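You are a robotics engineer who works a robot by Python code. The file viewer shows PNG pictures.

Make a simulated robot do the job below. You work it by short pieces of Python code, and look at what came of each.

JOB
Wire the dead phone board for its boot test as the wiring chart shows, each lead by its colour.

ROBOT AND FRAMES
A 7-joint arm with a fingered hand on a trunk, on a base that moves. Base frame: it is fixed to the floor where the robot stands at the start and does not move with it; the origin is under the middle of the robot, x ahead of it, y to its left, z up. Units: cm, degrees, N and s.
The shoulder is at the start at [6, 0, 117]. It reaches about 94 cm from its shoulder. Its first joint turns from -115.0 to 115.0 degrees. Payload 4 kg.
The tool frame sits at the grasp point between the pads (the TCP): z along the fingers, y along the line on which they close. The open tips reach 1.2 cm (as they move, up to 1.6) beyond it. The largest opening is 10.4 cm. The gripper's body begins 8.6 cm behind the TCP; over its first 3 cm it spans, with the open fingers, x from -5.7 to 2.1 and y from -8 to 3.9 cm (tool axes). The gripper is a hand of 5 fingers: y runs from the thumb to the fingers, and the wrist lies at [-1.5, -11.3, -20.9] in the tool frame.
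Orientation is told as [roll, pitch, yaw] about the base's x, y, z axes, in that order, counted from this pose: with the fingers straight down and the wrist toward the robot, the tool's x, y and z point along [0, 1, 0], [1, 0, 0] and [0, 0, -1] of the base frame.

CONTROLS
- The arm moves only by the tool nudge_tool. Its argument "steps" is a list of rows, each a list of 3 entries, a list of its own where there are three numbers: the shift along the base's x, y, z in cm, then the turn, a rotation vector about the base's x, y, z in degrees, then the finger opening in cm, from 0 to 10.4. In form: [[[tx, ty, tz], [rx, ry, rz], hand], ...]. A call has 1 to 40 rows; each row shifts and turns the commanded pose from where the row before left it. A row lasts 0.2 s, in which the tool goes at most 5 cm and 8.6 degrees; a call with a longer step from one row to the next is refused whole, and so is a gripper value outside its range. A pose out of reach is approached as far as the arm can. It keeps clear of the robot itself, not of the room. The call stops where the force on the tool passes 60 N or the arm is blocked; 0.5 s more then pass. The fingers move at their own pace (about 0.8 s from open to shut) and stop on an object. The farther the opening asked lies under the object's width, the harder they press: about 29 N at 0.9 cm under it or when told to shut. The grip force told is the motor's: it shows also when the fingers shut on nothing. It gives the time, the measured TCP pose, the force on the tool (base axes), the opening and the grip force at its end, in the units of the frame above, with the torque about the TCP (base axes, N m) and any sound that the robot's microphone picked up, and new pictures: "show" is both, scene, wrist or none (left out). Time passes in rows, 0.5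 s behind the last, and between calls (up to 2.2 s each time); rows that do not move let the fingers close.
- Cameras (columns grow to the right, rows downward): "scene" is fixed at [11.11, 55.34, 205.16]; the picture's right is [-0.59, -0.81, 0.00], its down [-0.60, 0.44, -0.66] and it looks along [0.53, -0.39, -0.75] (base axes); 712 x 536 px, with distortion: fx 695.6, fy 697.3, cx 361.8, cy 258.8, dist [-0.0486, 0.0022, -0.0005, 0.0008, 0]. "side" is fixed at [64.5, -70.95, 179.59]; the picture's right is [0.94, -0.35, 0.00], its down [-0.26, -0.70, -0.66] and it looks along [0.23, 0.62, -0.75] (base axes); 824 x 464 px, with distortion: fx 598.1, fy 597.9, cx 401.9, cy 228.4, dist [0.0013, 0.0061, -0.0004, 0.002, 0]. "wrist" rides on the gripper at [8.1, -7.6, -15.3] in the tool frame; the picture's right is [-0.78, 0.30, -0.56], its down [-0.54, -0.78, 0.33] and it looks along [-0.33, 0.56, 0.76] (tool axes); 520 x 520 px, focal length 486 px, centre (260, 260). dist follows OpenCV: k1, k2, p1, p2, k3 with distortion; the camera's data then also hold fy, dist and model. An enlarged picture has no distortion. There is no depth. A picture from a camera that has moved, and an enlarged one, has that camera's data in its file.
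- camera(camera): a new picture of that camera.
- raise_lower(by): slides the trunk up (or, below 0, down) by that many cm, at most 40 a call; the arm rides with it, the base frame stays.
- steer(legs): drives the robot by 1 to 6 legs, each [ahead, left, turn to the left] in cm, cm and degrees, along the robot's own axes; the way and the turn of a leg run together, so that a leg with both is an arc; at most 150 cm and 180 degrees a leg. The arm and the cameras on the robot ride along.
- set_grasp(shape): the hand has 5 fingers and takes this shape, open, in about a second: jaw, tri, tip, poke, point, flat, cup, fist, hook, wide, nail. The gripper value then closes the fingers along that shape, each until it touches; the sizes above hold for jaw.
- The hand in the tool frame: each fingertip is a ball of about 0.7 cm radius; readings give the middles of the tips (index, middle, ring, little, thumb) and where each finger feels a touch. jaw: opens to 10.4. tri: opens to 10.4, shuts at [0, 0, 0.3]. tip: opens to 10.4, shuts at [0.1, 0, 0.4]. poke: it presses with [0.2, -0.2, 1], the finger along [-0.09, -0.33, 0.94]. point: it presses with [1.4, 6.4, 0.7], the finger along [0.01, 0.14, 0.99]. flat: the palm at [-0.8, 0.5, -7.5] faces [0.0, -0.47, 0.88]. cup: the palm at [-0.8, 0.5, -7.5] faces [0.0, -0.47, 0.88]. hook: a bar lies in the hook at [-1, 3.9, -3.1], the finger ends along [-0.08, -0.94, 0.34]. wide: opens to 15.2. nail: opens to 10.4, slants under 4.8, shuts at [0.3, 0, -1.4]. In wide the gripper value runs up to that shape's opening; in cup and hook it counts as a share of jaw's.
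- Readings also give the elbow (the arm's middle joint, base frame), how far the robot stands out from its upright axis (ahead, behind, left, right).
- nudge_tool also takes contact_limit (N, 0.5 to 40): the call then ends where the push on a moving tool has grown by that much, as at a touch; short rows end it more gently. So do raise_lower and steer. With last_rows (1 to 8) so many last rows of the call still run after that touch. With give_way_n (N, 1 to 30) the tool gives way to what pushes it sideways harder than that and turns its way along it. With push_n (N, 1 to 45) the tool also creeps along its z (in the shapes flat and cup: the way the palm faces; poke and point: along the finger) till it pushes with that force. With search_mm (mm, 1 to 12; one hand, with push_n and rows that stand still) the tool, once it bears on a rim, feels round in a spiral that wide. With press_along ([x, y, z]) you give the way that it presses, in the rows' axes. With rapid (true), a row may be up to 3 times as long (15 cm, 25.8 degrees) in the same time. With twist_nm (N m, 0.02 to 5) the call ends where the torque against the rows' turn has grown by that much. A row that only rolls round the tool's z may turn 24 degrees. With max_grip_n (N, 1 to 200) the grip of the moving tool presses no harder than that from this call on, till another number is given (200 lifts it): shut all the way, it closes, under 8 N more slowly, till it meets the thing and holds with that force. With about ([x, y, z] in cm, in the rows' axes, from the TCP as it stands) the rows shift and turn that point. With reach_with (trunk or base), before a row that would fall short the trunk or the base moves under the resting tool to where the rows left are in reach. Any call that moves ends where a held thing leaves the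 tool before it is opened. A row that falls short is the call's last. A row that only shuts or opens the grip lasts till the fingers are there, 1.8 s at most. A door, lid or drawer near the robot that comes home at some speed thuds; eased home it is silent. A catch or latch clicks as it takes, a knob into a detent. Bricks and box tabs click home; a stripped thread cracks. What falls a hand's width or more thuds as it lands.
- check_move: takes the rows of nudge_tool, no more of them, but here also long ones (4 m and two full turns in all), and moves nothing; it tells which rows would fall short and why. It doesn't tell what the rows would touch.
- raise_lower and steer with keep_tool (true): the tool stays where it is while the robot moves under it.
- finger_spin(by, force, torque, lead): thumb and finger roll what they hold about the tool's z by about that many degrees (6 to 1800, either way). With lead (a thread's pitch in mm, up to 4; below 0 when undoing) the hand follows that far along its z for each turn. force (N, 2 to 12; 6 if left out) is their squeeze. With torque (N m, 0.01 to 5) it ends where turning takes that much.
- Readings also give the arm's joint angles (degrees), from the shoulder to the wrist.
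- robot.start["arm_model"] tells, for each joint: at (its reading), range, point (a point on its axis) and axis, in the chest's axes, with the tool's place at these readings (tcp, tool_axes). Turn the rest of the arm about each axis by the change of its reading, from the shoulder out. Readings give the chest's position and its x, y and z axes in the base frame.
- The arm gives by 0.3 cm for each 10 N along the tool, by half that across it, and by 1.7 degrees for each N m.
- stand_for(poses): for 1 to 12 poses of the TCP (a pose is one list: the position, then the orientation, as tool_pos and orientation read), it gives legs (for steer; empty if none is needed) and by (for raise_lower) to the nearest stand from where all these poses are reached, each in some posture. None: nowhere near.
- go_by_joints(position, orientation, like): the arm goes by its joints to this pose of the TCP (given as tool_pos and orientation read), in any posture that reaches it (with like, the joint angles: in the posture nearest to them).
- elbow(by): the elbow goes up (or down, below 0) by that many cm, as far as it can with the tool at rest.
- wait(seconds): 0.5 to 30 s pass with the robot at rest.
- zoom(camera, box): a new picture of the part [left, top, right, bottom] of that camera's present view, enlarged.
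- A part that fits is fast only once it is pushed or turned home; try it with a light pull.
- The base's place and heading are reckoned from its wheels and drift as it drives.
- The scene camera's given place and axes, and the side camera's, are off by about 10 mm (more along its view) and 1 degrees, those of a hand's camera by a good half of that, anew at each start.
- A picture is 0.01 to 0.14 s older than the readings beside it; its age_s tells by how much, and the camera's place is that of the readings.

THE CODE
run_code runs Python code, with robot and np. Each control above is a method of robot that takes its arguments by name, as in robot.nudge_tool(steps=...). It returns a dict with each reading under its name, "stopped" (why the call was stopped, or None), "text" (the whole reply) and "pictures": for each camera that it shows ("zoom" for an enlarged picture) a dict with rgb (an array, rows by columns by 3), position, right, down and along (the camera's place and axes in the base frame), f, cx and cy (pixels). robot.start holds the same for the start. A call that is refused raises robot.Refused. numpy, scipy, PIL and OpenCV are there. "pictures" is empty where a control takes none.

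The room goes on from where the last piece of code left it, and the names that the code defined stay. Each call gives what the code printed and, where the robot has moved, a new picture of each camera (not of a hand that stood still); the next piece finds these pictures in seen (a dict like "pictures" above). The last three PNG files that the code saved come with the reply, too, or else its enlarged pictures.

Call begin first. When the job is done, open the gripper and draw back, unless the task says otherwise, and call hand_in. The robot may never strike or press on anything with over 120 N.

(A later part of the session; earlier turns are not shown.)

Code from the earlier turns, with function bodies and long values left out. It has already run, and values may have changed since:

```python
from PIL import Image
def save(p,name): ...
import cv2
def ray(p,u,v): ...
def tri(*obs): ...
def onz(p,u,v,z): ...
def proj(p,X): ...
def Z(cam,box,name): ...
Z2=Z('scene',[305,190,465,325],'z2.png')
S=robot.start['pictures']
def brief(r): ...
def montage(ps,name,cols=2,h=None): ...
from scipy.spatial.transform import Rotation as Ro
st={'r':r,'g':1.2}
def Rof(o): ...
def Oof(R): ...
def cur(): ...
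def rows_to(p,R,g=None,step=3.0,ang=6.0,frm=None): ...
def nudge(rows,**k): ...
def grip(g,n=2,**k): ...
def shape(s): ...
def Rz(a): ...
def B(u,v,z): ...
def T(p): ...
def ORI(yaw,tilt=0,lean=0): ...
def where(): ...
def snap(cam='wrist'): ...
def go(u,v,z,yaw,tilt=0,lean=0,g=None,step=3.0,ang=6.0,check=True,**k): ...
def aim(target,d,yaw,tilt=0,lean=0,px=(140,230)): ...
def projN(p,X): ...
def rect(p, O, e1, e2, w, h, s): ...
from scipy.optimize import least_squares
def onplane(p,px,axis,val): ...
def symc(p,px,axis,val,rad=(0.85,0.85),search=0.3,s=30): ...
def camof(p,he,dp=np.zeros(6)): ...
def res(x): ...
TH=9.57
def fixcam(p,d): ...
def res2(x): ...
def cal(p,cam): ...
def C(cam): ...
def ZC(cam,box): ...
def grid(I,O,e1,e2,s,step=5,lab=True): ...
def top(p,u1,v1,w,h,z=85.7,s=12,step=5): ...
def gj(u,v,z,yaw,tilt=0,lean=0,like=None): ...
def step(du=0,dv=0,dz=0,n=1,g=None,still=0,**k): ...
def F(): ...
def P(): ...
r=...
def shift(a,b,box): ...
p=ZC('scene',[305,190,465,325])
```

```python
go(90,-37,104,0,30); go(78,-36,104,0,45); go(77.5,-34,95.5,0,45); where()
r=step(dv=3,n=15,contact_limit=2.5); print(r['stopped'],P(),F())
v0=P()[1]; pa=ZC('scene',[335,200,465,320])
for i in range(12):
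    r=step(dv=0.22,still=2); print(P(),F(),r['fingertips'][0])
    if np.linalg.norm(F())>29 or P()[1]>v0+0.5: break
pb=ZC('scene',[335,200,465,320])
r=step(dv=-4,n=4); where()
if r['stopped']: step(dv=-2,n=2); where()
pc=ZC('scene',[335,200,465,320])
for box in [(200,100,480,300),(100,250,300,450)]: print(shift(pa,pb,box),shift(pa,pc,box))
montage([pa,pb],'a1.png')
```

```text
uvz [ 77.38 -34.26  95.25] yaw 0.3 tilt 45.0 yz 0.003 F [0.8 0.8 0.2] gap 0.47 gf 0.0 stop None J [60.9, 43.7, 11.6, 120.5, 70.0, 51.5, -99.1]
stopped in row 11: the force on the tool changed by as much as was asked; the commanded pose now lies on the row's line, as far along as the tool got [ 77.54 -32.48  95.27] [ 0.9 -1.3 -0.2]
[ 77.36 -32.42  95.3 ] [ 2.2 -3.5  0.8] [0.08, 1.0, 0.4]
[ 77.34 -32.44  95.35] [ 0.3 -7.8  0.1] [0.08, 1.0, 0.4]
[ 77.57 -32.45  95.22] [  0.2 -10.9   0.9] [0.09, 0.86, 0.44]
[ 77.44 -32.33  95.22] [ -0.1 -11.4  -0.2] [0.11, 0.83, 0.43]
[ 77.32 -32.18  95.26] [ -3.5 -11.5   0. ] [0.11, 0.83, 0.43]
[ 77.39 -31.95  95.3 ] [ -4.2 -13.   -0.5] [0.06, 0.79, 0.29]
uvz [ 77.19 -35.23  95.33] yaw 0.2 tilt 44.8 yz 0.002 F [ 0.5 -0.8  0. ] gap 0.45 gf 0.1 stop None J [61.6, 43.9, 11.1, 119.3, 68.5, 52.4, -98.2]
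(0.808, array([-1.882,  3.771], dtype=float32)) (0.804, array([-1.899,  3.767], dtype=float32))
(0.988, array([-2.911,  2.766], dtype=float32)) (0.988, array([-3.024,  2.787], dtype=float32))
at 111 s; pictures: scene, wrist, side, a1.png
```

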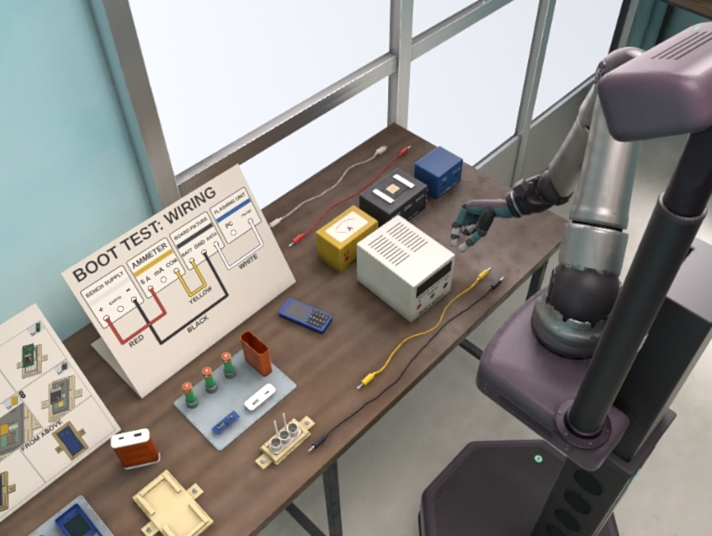

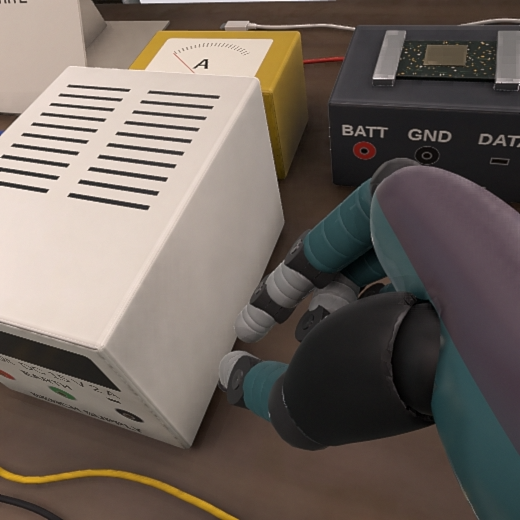

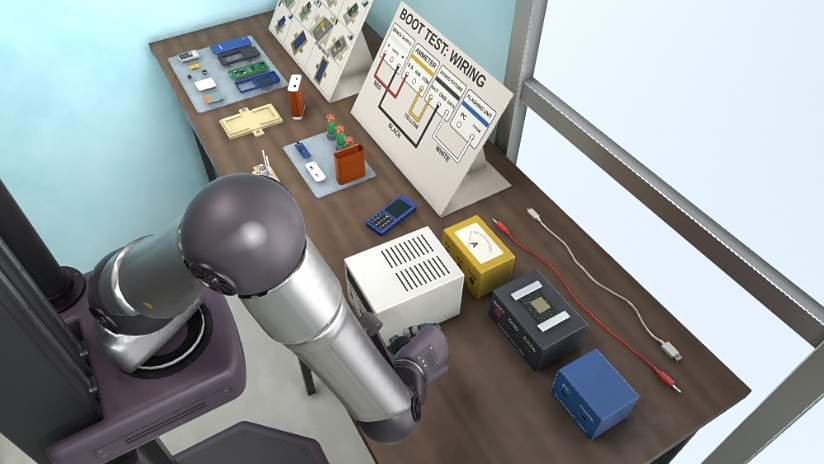

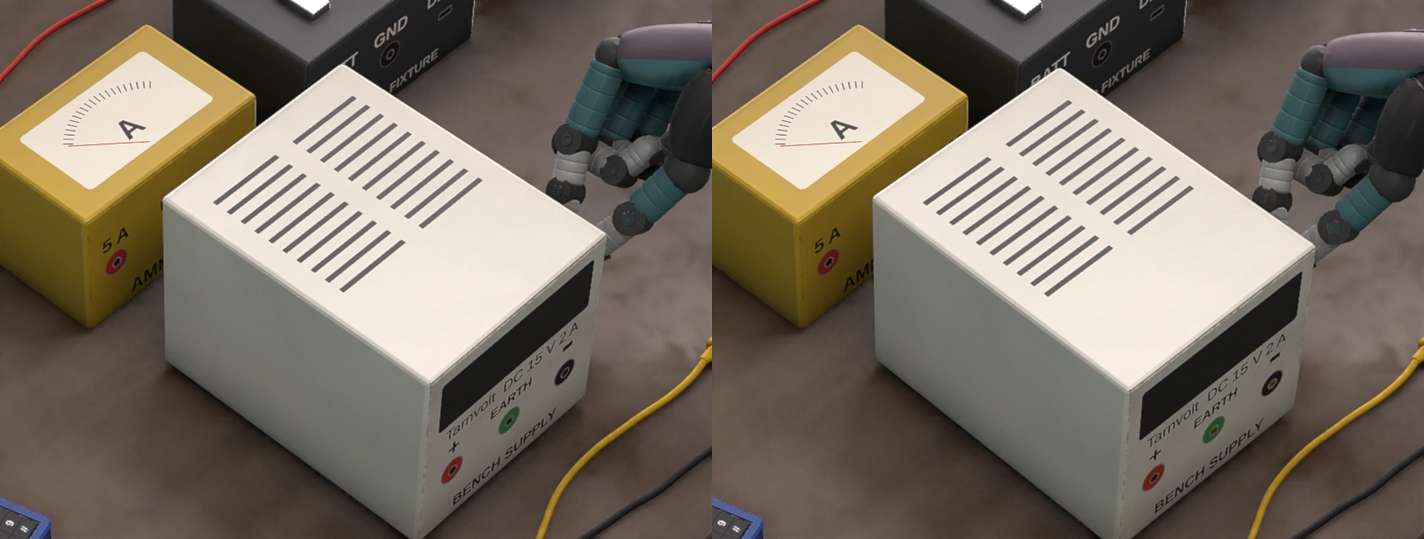

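```python
go(82,-42,108,0,20); shape('tri'); grip(3)
gj(82,-44,108,-90,4,like=[20,20,0,120,70,65,20]); where()
print(robot.check_move(steps=rows_to(B(72.4,-39,97),ORI(-179,4)))['text'])
go(72.4,-39.5,97,-179,4); where()
print(st['r']['text'])
```

```text
uvz [ 82.02 -43.83 108.02] yaw -89.9 tilt 3.8 yz -0.002 F [-0.1  0.2 -0.4] gap 3.06 gf 0.2 stop None J [-44.5, 33.9, -74.0, 115.1, -0.8, 36.1, 71.1]
every row is in reach
fingertips at the last pose, as now bent (base frame): [[75.8, -27.9, 96.7], [75.5, -26.2, 96.6], [78.0, -23.6, 102.4], [77.9, -22.5, 103.0], [80.1, -26.2, 96.7]]
uvz [ 72.17 -39.46  97.13] yaw -179.1 tilt 4.1 yz 0.005 F [ 0.  -0.3  0.2] gap 3.06 gf 0.1 stop None J [-31.2, 61.5, -68.8, 108.2, 30.5, 79.0, 126.9]
time_s: 123.4
tool_pos: [77.73, -26.91, 97.13]
orientation: [4.1, -0.3, -169.5]
wrist_force: [0.1, -0.3, 0.2]
torque: [0.01, -0.02, -0.02]
finger_gap: 3.06
gripper_force: 0.1
shape: tri
fingertips: [[0.91, 2.2, 0.44], [-0.93, 2.15, 0.43], [-2.49, -0.76, -5.48], [-3.57, -0.79, -6.22], [-0.05, -2.23, 0.21]]
joint angles: [-31.2, 61.5, -68.8, 108.2, 30.5, 79.0, 126.9]
elbow: [70.85, 3.8, 133.61]
joints allow a turn about the tool's z of: [90.0, -360.0]
trunk travel left (down, up): [-75.0, 24.0]
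robot x, y, heading: [41.67, -17.39, 9.9]
stands out: [51.9, 27.6, 27.6, 27.6]
chest position: [42.06, -17.12, 116.84]
chest axes: [[0.9855, 0.1696, -0.0016], [-0.1696, 0.9855, -0.0008], [0.0014, 0.001, 1.0]]
at 123 s; pictures: scene, wrist, side
```

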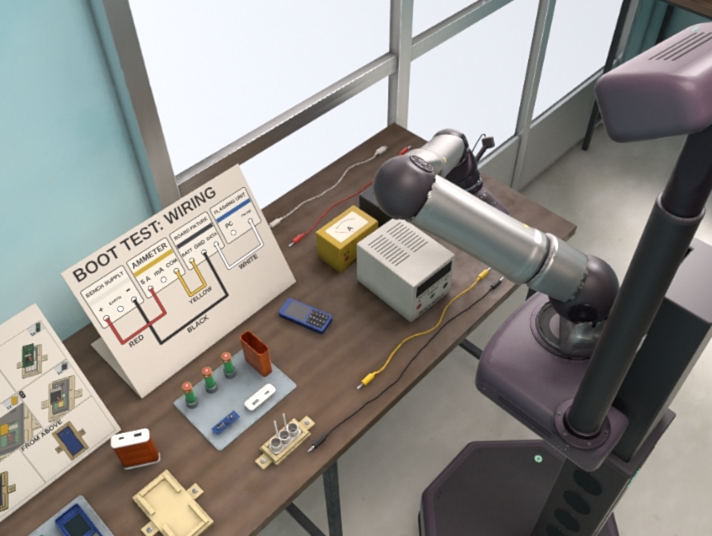

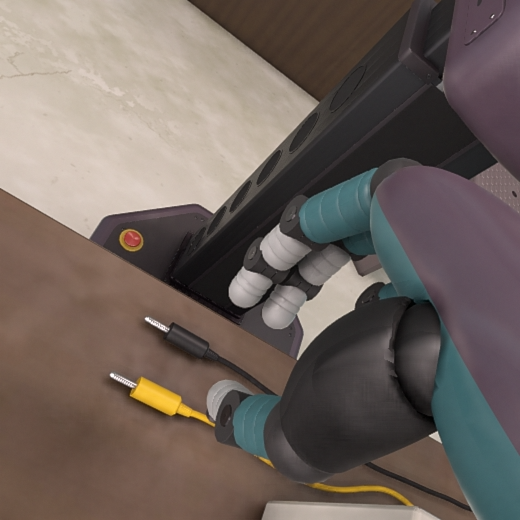

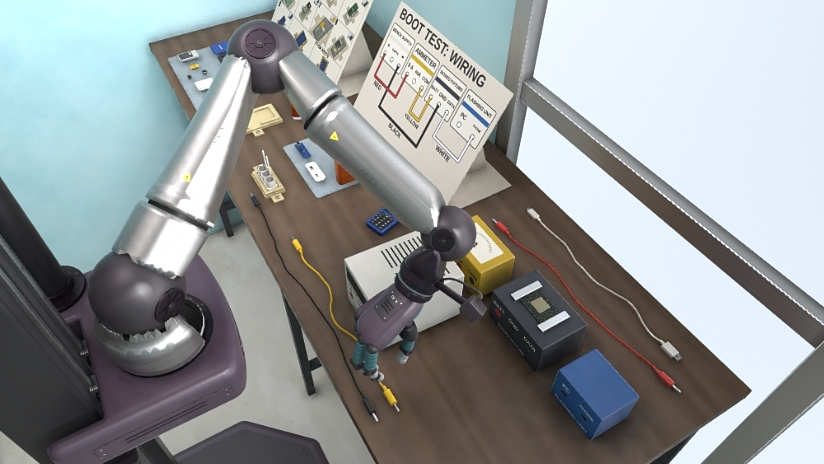

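```python
def ZP(cam,X,half):
    """zoom about table-frame point X, half width in px of the full picture"""
    p=C(cam) if cam=='wrist' else cal(S[cam],cam)
    c=projN(p,B(*X))[0]; H,W=np.asarray(p['rgb']).shape[:2]; hv=half*H/W
    x0=np.clip(c[0]-half,0,W-2*half); y0=np.clip(c[1]-hv,0,H-2*hv)
    return ZC(cam,[x0,y0,x0+2*half,y0+2*hv])
a=ZP('wrist',(70.5,-39.5,85.9),80); b=ZP('side',(70.5,-39.5,85.9),69)
montage([top(q,74.5,-35,9,8,z=85.92,s=80,step=1) for q in (a,b)],'a1.png')
```

```text
at 123 s; pictures: a1.png
```

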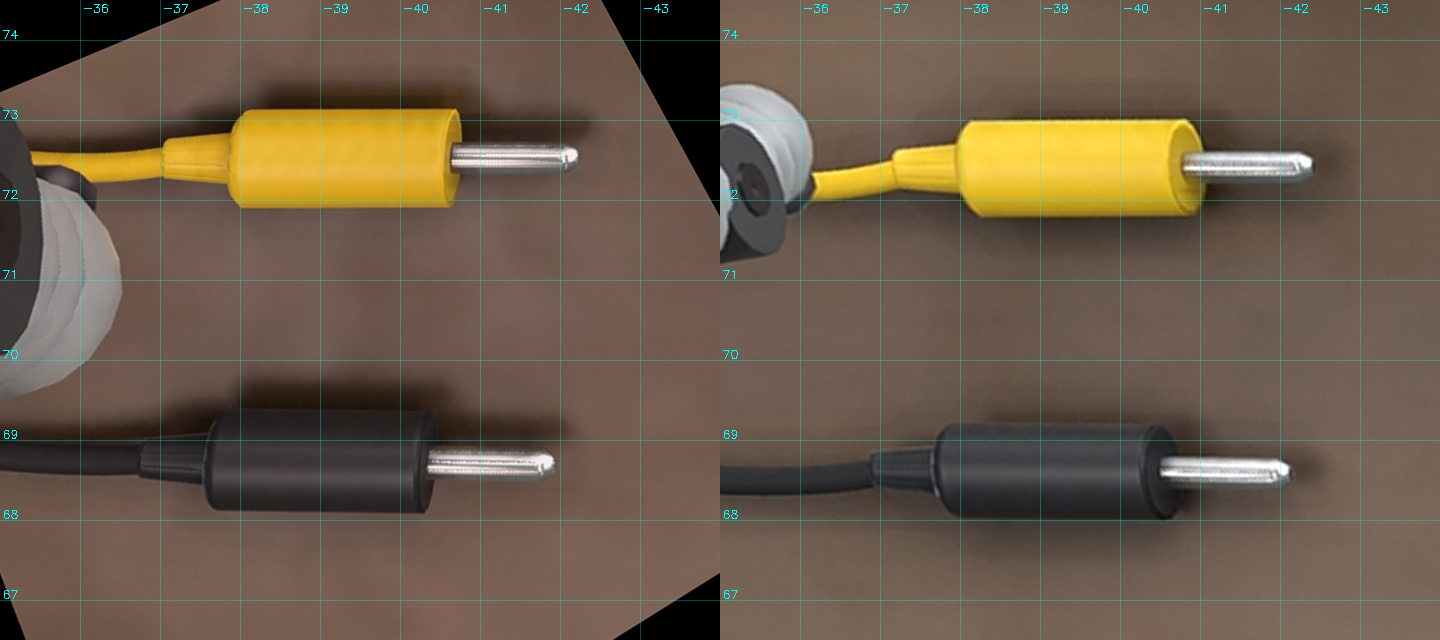

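```python
def fine(u,v,z,yaw,tilt=0,lean=0,n=2,tol=0.08,**k):
    r=None
    for i in range(n):
        r=go(u,v,z,yaw,tilt,lean,check=(i==0),**k)
        if r is None or r['stopped'] or np.linalg.norm(P()-(u,v,z))<tol: break
    return r
fine(72.52,-39.0,88.5,-180,3,g=2.6); where()
r=step(dz=-2.4,n=12,contact_limit=2.5); where(); print(r['fingertips'],r.get('touch'))
a=ZP('wrist',(72.5,-39.5,85.9),100); b=ZP('side',(72.5,-39.5,85.9),69)
montage([a,b],'a1.png')
```

```text
uvz [ 72.62 -38.99  88.56] yaw 179.8 tilt 2.9 yz -0.003 F [-0.5  0.7 -0.7] gap 2.48 gf 0.0 stop None J [-26.3, 69.6, -58.9, 106.4, 39.0, 71.9, 128.2]
uvz [ 72.53 -38.97  86.23] yaw 179.8 tilt 2.9 yz 0.000 F [-0.   0.4  0.8] gap 2.57 gf 0.0 stop stopped in row 12: the force on the tool changed by as much as was asked; the commanded pose now lies on the row's line, as far along as the tool got J [-25.1, 72.0, -56.6, 105.4, 40.7, 70.1, 128.6]
[[0.85, 2.07, 0.4], [-0.9, 1.96, 0.41], [-2.49, -0.76, -5.48], [-3.57, -0.79, -6.22], [-0.01, -2.15, 0.34]] [None, [-0.92, 3.71, 0.09], None, None, None]
at 129 s; pictures: scene, wrist, side, a1.png
```

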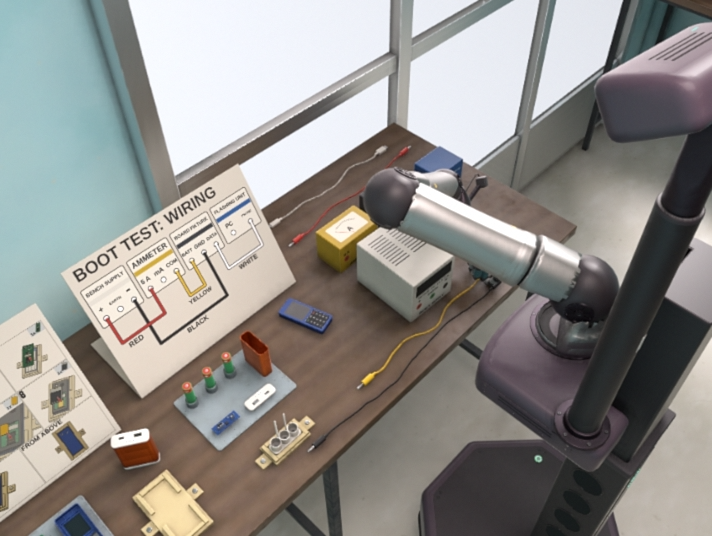

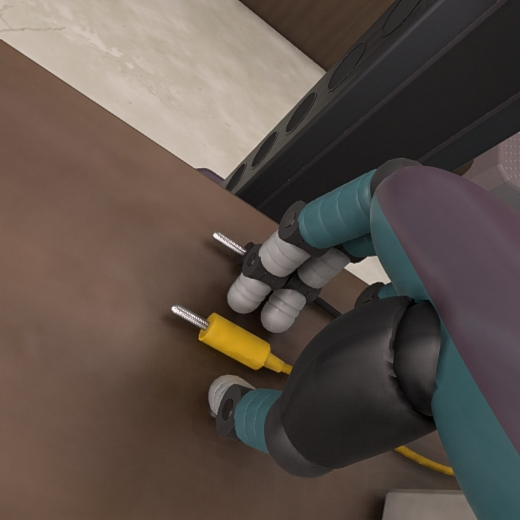

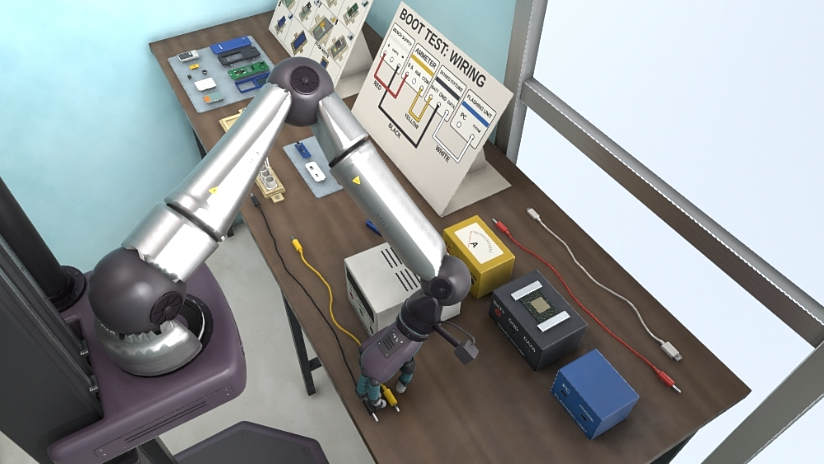

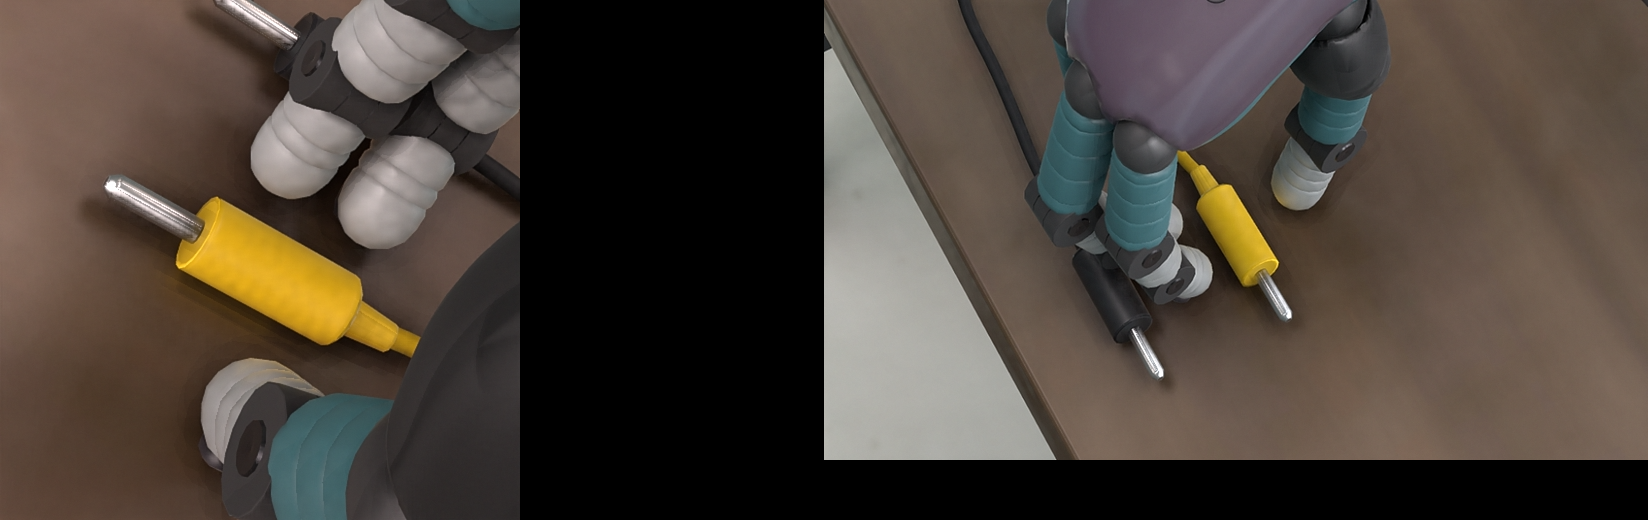

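```python
r=grip(0,n=1,max_grip_n=20); r=grip(0,n=3); where(); print(r['fingertips'],r.get('touch'))
a=ZP('wrist',(72.5,-39.5,85.9),100)
r=step(dz=3.5,n=7); where(); print(r['fingertips'],r.get('touch'))
b=ZP('wrist',P(),100); c=ZP('side',P(),69)
montage([a,b,c],'a1.png',cols=2)
```

```text
uvz [ 72.51 -38.97  86.26] yaw 179.8 tilt 2.9 yz -0.003 F [-0.4  0.2  2.4] gap 0.44 gf 20.3 stop None J [-25.2, 72.0, -56.6, 105.5, 40.7, 70.0, 128.6]
[[0.87, 0.74, 0.44], [-0.92, 0.89, 0.35], [-2.53, -0.58, -6.39], [-3.66, -0.62, -7.0], [-0.06, -1.15, 0.17]] [[0.83, 0.32, 0.49], [-0.78, 0.52, 0.51], None, None, [0.06, -0.68, 0.42]]
uvz [ 72.45 -39.    89.79] yaw 179.8 tilt 2.9 yz -0.002 F [ 0.7  0.7 -0.3] gap 0.43 gf 19.9 stop None J [-26.8, 67.9, -59.9, 107.0, 37.5, 72.7, 128.3]
[[0.87, 0.74, 0.44], [-0.93, 0.93, 0.3], [-2.51, -0.41, -6.52], [-3.68, -0.55, -6.99], [0.1, -1.21, 0.21]] [[0.86, 0.36, 0.62], [-0.71, 0.45, 0.47], None, None, [0.1, -0.68, 0.55]]
at 133 s; pictures: scene, wrist, side, a1.png
```

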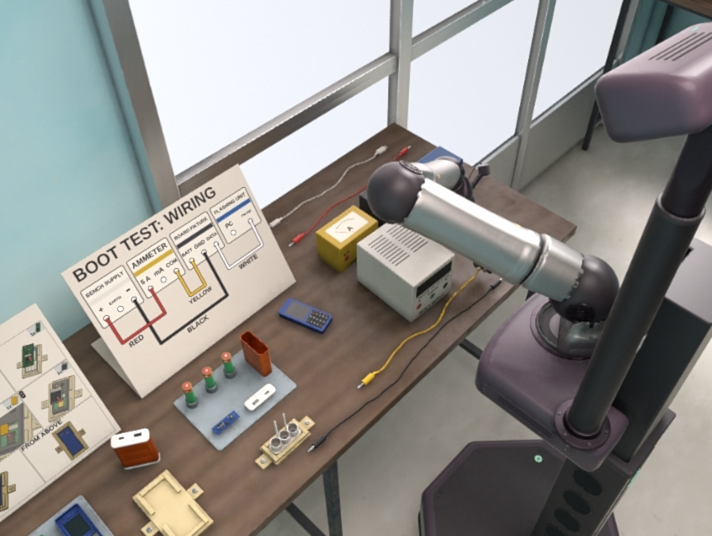

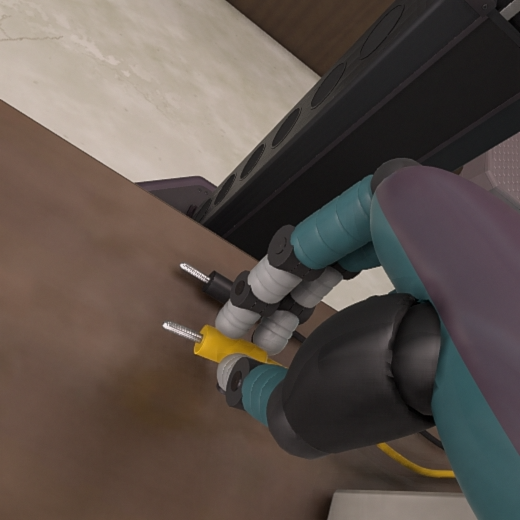

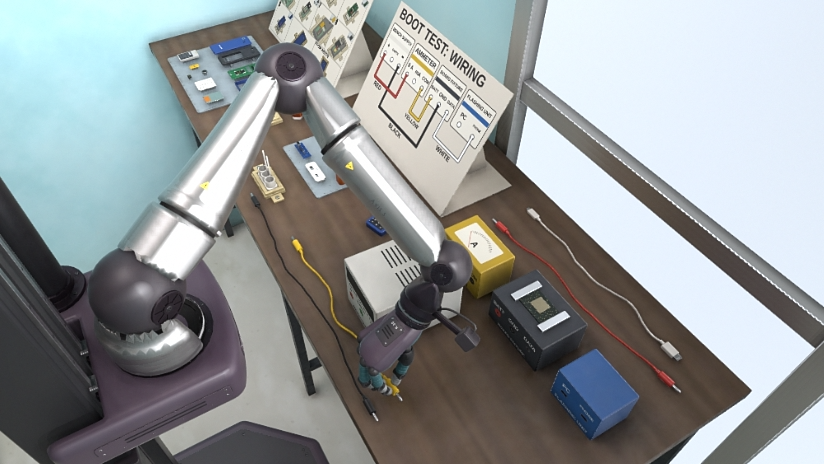

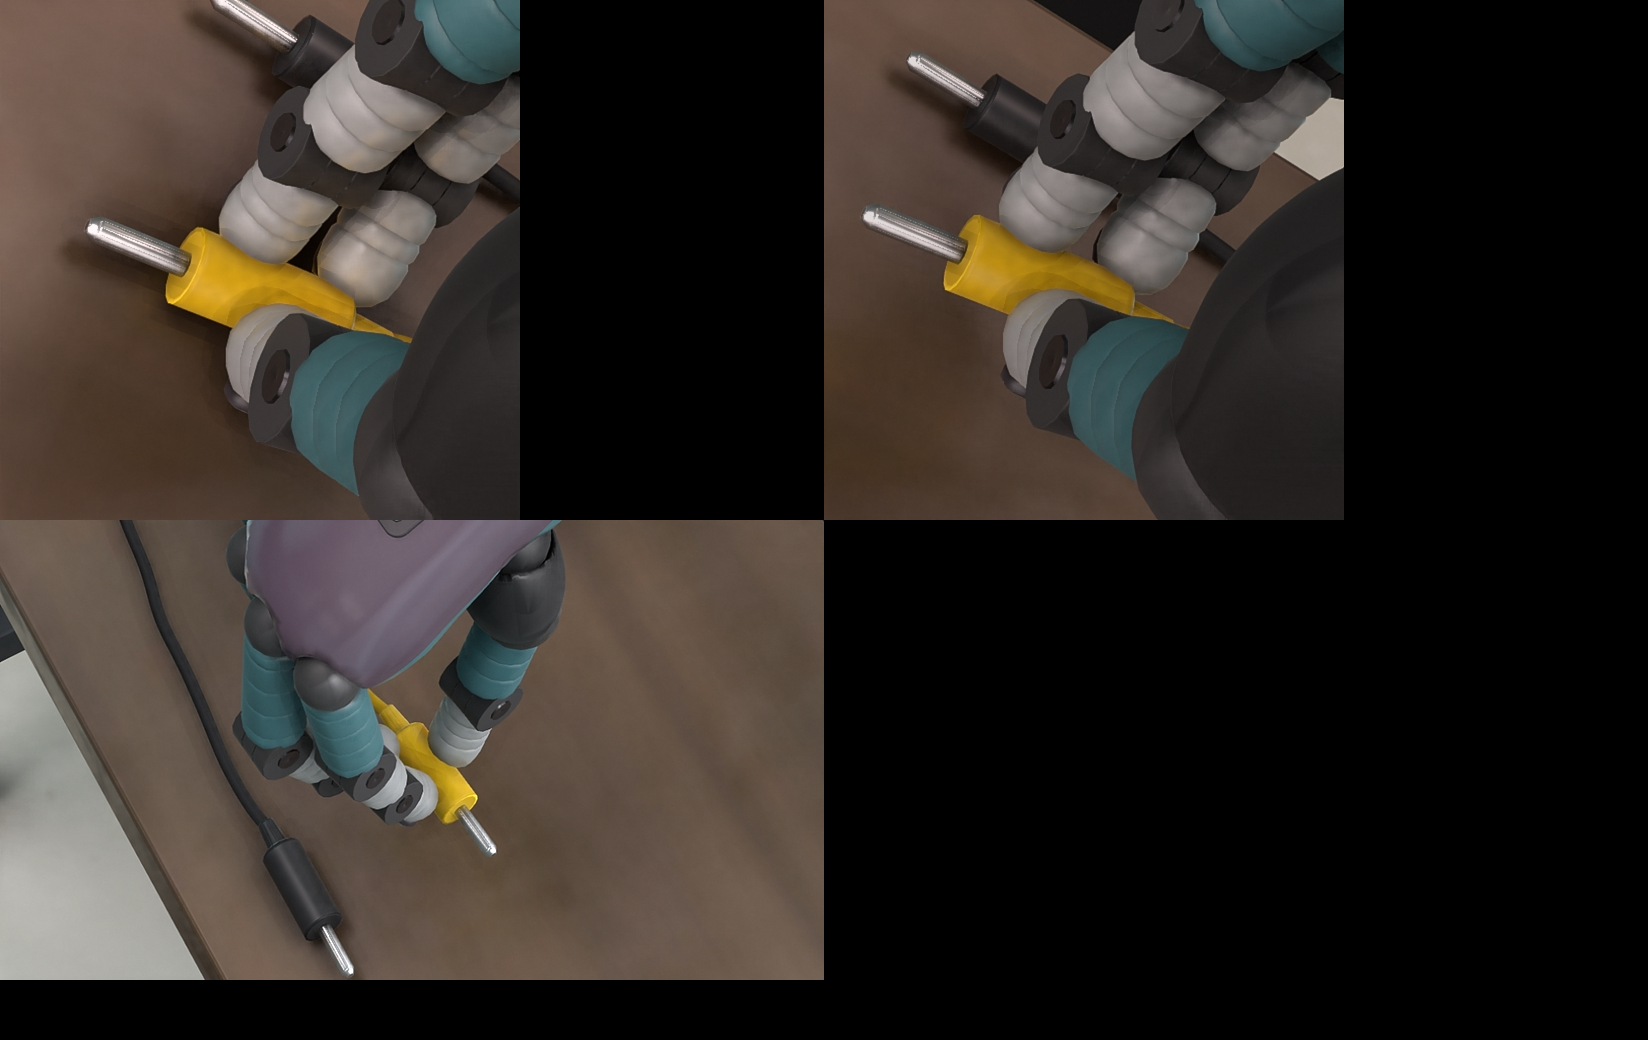

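```python
def inhand(obsv):
    # obsv: list of (pic, tip px, base px); returns tip and direction in the tool frame
    def toolcam(p):
        q=dict(p); q['position']=p['tR'].T@(p['position']-p['tp'])
        for k in ('right','down','along'): q[k]=p['tR'].T@p[k]
        return q
    cs=[toolcam(o[0]) for o in obsv]
    t,e=tri(*[(c,*o[1]) for c,o in zip(cs,obsv)]); bs,e2=tri(*[(c,*o[2]) for c,o in zip(cs,obsv)])
    d=t-bs; print('tip',t,e,'base',bs,e2,'len',np.linalg.norm(d).round(2),'dir',(d/np.linalg.norm(d)).round(3))
    return t,d/np.linalg.norm(d)
inhand([(b,(42,213),(139,250)),(c,(493,333),(461,288))])
go(75,-43,91,-150,3,5,step=2); go(84,-43,90,-90,3,20,step=2); where()
b=ZP('wrist',P()+(1.5,0,0),70); c=ZP('side',P()+(1.5,0,0),50); d=ZP('scene',P()+(1.5,0,0),50)
montage([b,c,d],'a1.png',cols=2)
```

```text
tip [ 3.12 -0.61  1.07] [0.08, 0.08] base [ 1.63 -0.47  0.8 ] [0.08, 0.08] len 1.52 dir [ 0.98  -0.092  0.178]
uvz [ 84.13 -43.25  89.91] yaw -88.6 tilt 3.3 yz -0.339 F [-0.3 -0.  -0.5] gap 0.47 gf 4.6 stop None J [-4.4, 45.7, -34.3, 110.5, 24.3, 21.7, 49.3]
at 137 s; pictures: scene, wrist, side, a1.png
```

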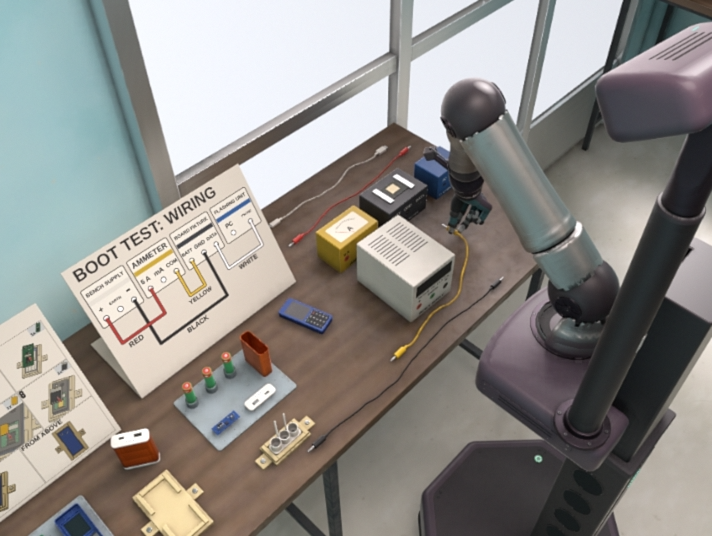

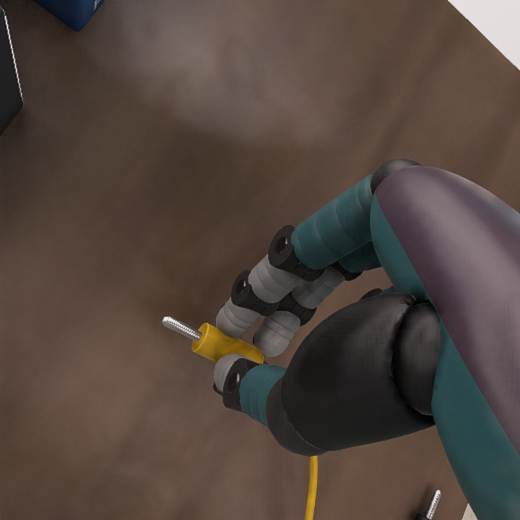

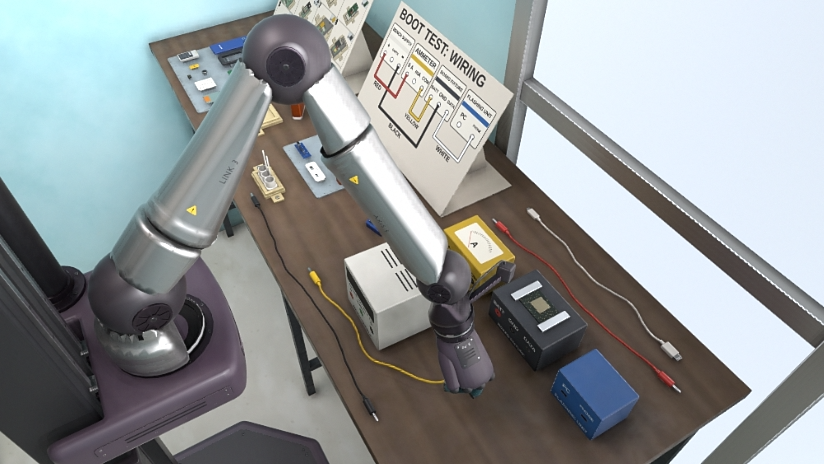

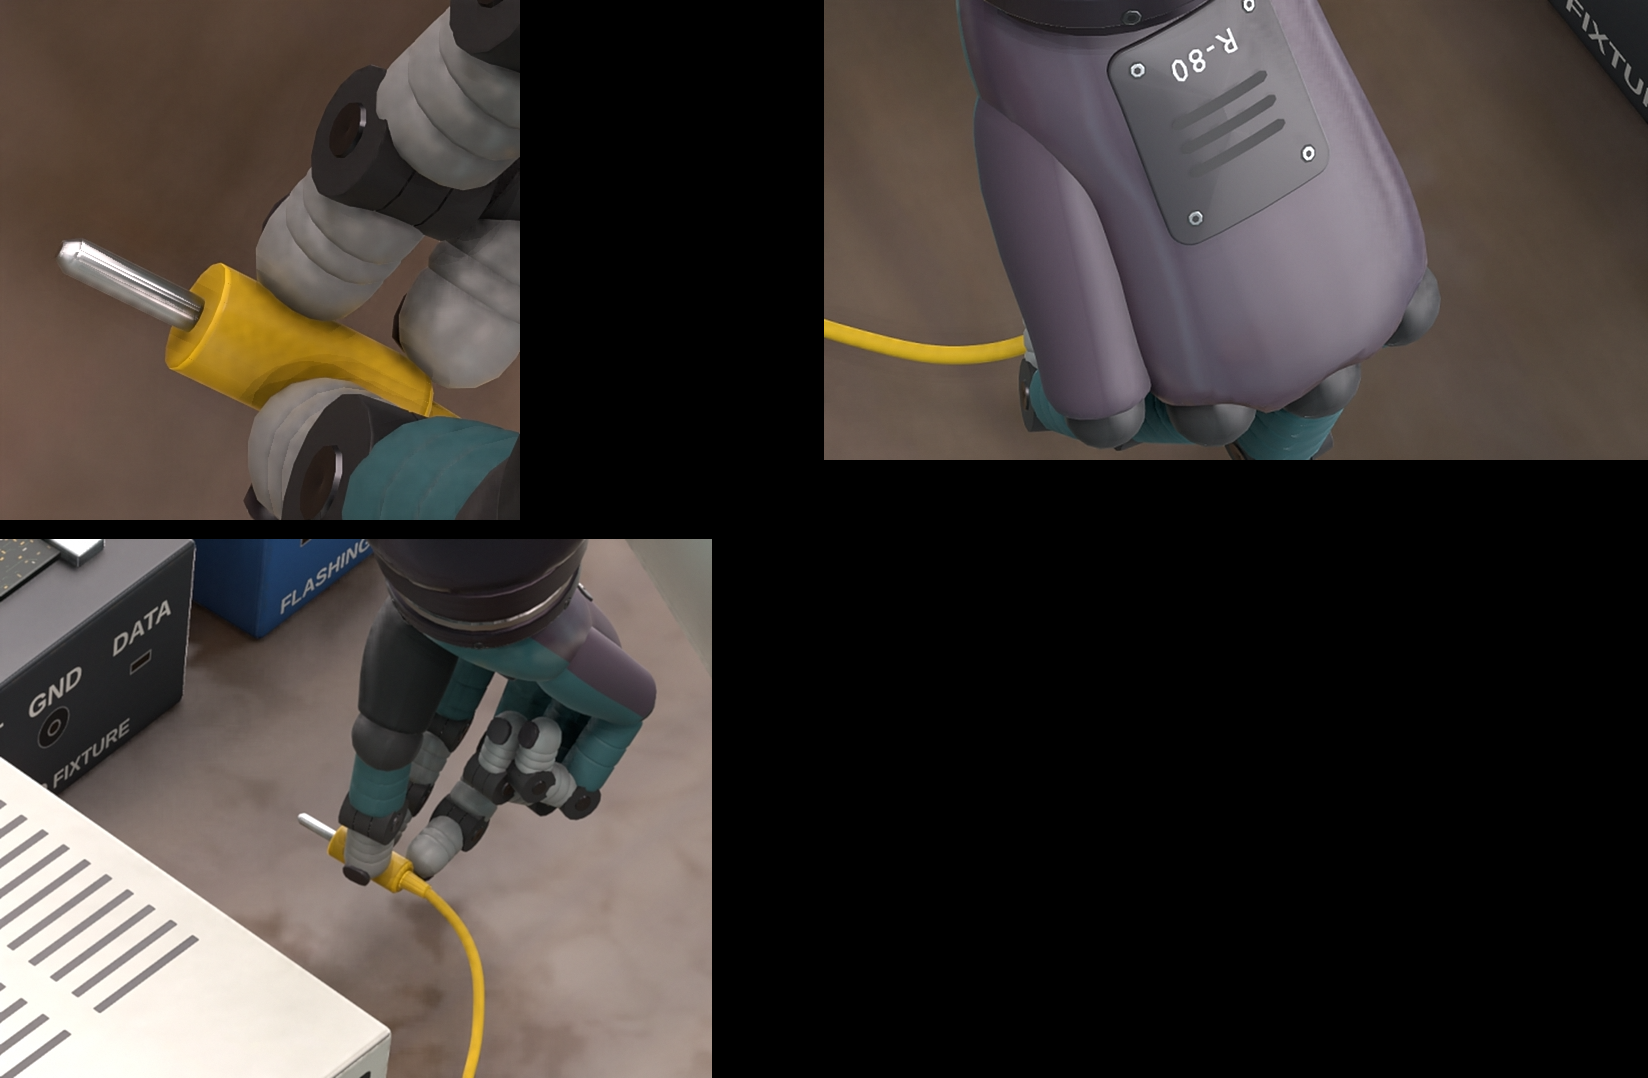

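```python
def toolcam(p):
    q=dict(p); q['position']=p['tR'].T@(p['position']-p['tp'])
    for k in ('right','down','along'): q[k]=p['tR'].T@p[k]
    return q
def dirof(a,b): 
    d=np.array([1,a,b]); return d/np.linalg.norm(d)
def fitplug(obsv,x0=(3.2,-0.3,0.6,0,0)):
    # obsv: (pic, is_wrist, [(dist behind tip, px)...]); fixed cameras get a free pixel offset with a 0.12 cm prior
    cs=[toolcam(o[0]) for o in obsv]; nf=len(obsv)
    def rs(x):
        t=x[:3];d=dirof(*x[3:5]);r=[]
        for i,(c,o) in enumerate(zip(cs,obsv)):
            sc=c['f']/((t-c['position'])@c['along']); off=x[5+2*i:7+2*i]
            for s,px in o[2]: r+=list(((projN(c,t-s*d)[0]-px)/sc+off)/0.025)
            r+=list(off/(0.04 if o[1] else 0.12))
        return np.array(r)
    s=least_squares(rs,np.concatenate([x0,np.zeros(2*nf)])); t=s.x[:3];d=dirof(*s.x[3:5])
    print('tip',t.round(2),'dir',d.round(3),'ang',np.degrees(np.arcsin(d[1:])).round(1),'off',s.x[5:].round(2),'res',np.abs(s.fun).max().round(1))
    return t,d
def drawplug(p,t,d,prof=((0,0.12),(0.15,0.2),(1.6,0.2),(1.6,0.6),(4.3,0.6),(5.2,0.22)),world=False):
    c=p if world else toolcam(p); I=np.asarray(p['rgb']).astype(np.uint8).copy()
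    e1=np.cross(d,[0,0,1.]);e1/=np.linalg.norm(e1);e2=np.cross(d,e1);th=np.linspace(0,2*np.pi,30)
    for s,rr in prof:
        q=projN(c,t-s*d+rr*(np.outer(np.cos(th),e1)+np.outer(np.sin(th),e2)))
        cv2.polylines(I,[(q*16).astype(np.int32)],True,(0,255,255),1,cv2.LINE_AA,4)
    return I
pt,pd=fitplug([(b,True,[(0,(60,251)),(1.6,(194,314))]),(d,False,[(0,(299,278)),(5.2,(427,349))])])
montage([drawplug(b,pt,pd),drawplug(d,pt,pd)],'a1.png')
print(st['r']['fingertips'],st['r'].get('touch'))
```

```text
tip [ 3.17 -0.47  1.19] dir [ 0.996 -0.027  0.085] ang [-1.6  4.9] off [ 0.    0.   -0.05 -0.05] res 0.9
[[0.87, 0.74, 0.44], [-0.93, 0.93, 0.3], [-2.47, -0.63, -6.08], [-3.56, -0.67, -6.66], [0.12, -1.18, 0.3]] [[0.91, 0.29, 0.73], [-0.85, 0.32, 0.56], None, None, [0.16, -0.72, 0.62]]
at 137 s; pictures: a1.png
```

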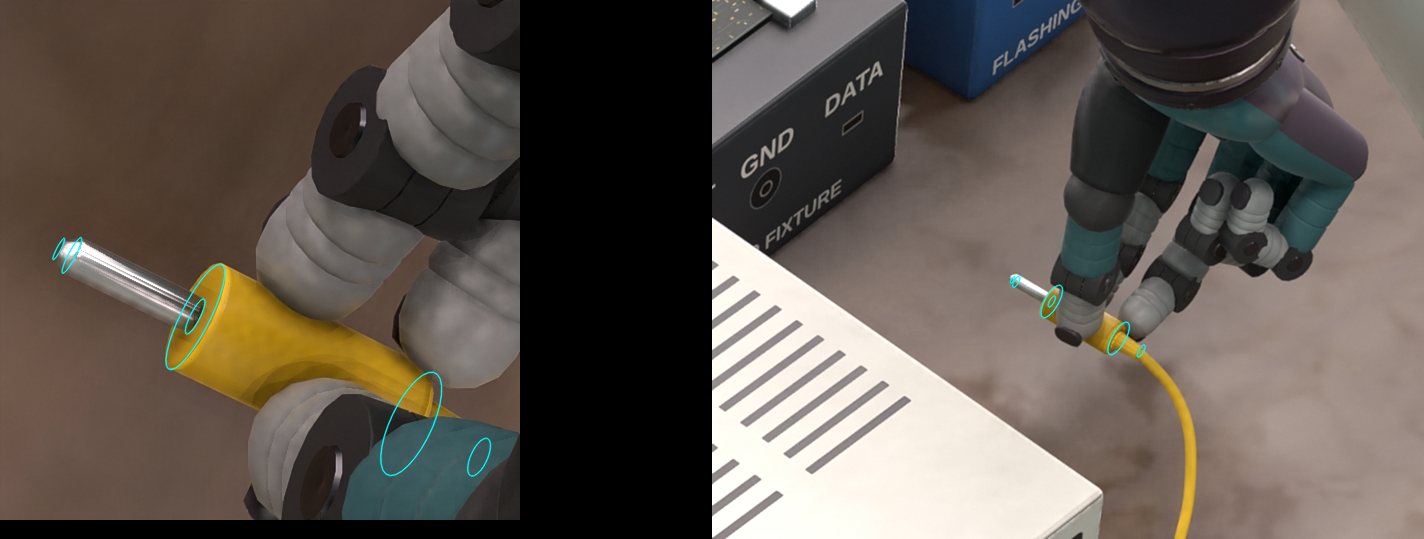

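```python
def goR(p,R,g=None,step=2.0,ang=5.0,check=True,**k):
    rows=rows_to(p,R,g,step,ang)
    if check:
        c=robot.check_move(steps=rows[:40])
        if 'every row is in reach' not in c['text']: print('CHECK:',c['text']); return None
    while rows:
        r=nudge(rows[:40],**k); rows=rows[40:]
        if r['stopped']: print('STOP',r['stopped']); break
    return r
def alignR(d,Rn,target=None):
    w=Rn@d; U=B(1,0,0) if target is None else target; ax=np.cross(w,U); s=np.linalg.norm(ax)
    return Ro.from_rotvec(ax/max(s,1e-9)*np.arctan2(s,w@U)).as_matrix()@Rn
def tipnow():
    p,R=cur(); return T(p+R@pt),(Rz(-TH)@R@pd).round(3)
def place(X,R,n=2,**k):
    for i in range(n):
        r=goR(B(*X)-R@pt,R,check=(i==0),**k)
        if r is None or r['stopped']: break
        if np.linalg.norm(tipnow()[0]-X)<0.09: break
    print('tip',*tipnow(),'F',F(),'gf',st['r']['gripper_force'])
    return r
Rg=alignR(pd,ORI(-90,3,20))
SK=np.array([96.42,-36.13,88.77])
place(SK+(-3,-2,0.5),Rg,n=1); place(SK+(-1.5,0,0),Rg,contact_limit=4); where()
b=ZP('wrist',tipnow()[0]-(1.5,0,0),70); c=ZP('side',tipnow()[0],69)
montage([drawplug(b,pt,pd),drawplug(c,pt,pd)],'a1.png')
```

```text
STOP stopped in row 4: the held thing left the tool; the commanded pose is now the measured one
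tip [ 91.19 -39.57  89.34] [ 1.     0.013 -0.003] F [-0.9  0.2 -0.5] gf 20.2
tip [ 95.04 -36.03  88.67] [1.    0.006 0.002] F [ 0.5 -0.4 -0.3] gf 19.7
uvz [ 91.77 -36.72  89.39] yaw -91.3 tilt 4.1 yz -0.340 F [ 0.5 -0.4 -0.3] gap 0.01 gf 19.7 stop None J [-16.5, 53.0, -38.2, 99.4, 25.7, 31.2, 64.6]
at 142 s; pictures: scene, wrist, side, a1.png
```

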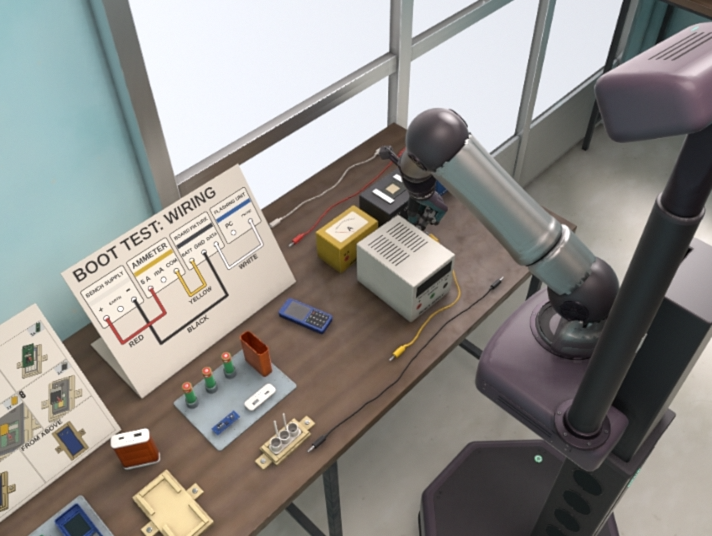

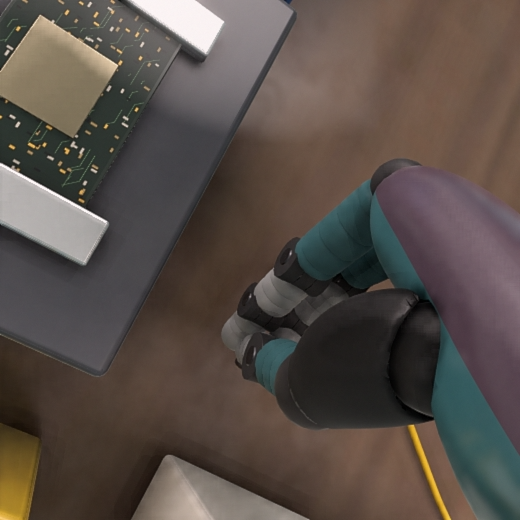

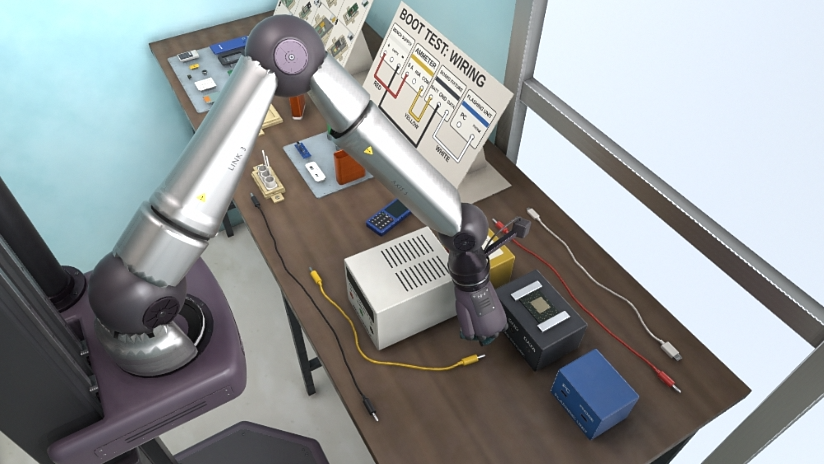

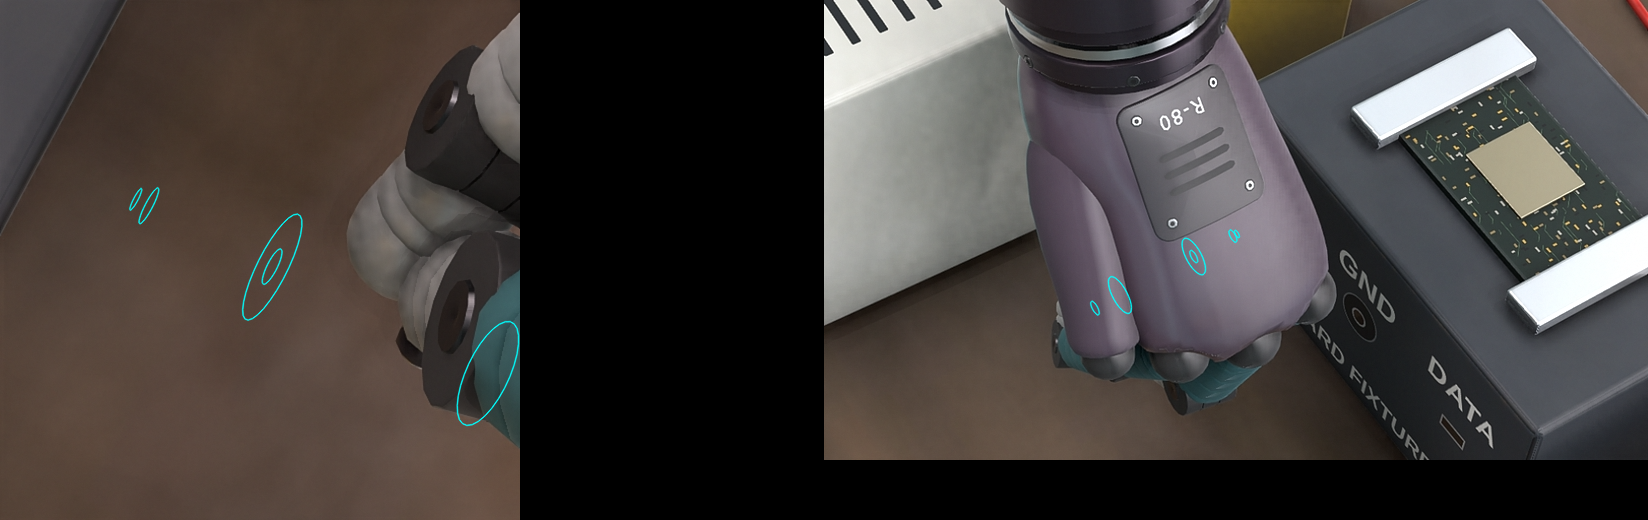

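```python
go(87,-41,96,-90,3,10,g=3); shape('nail'); grip(2.3)
go(84,-42,94,-90,0,0); where(); print(st['r']['fingertips'])
a=ZP('wrist',(86,-42,85.87),110)
Image.fromarray(top(a,92,-37,10,11,z=85.87,s=70,step=1)).save('a1.png'); save(a,'a2.png')
```

```text
uvz [ 84.06 -42.03  94.01] yaw -89.8 tilt -0.4 yz -0.003 F [ 0.5  0.5 -0.1] gap 2.36 gf 0.0 stop None J [-33.9, 54.3, -56.7, 113.0, 14.1, 25.9, 71.4]
[[0.29, 1.97, -1.46], [-0.9, -0.41, -4.62], [-2.61, -0.63, -5.46], [-3.53, -0.75, -6.1], [0.29, -1.86, -1.51]]
at 148 s; pictures: scene, wrist, side, a1.png, a2.png
```

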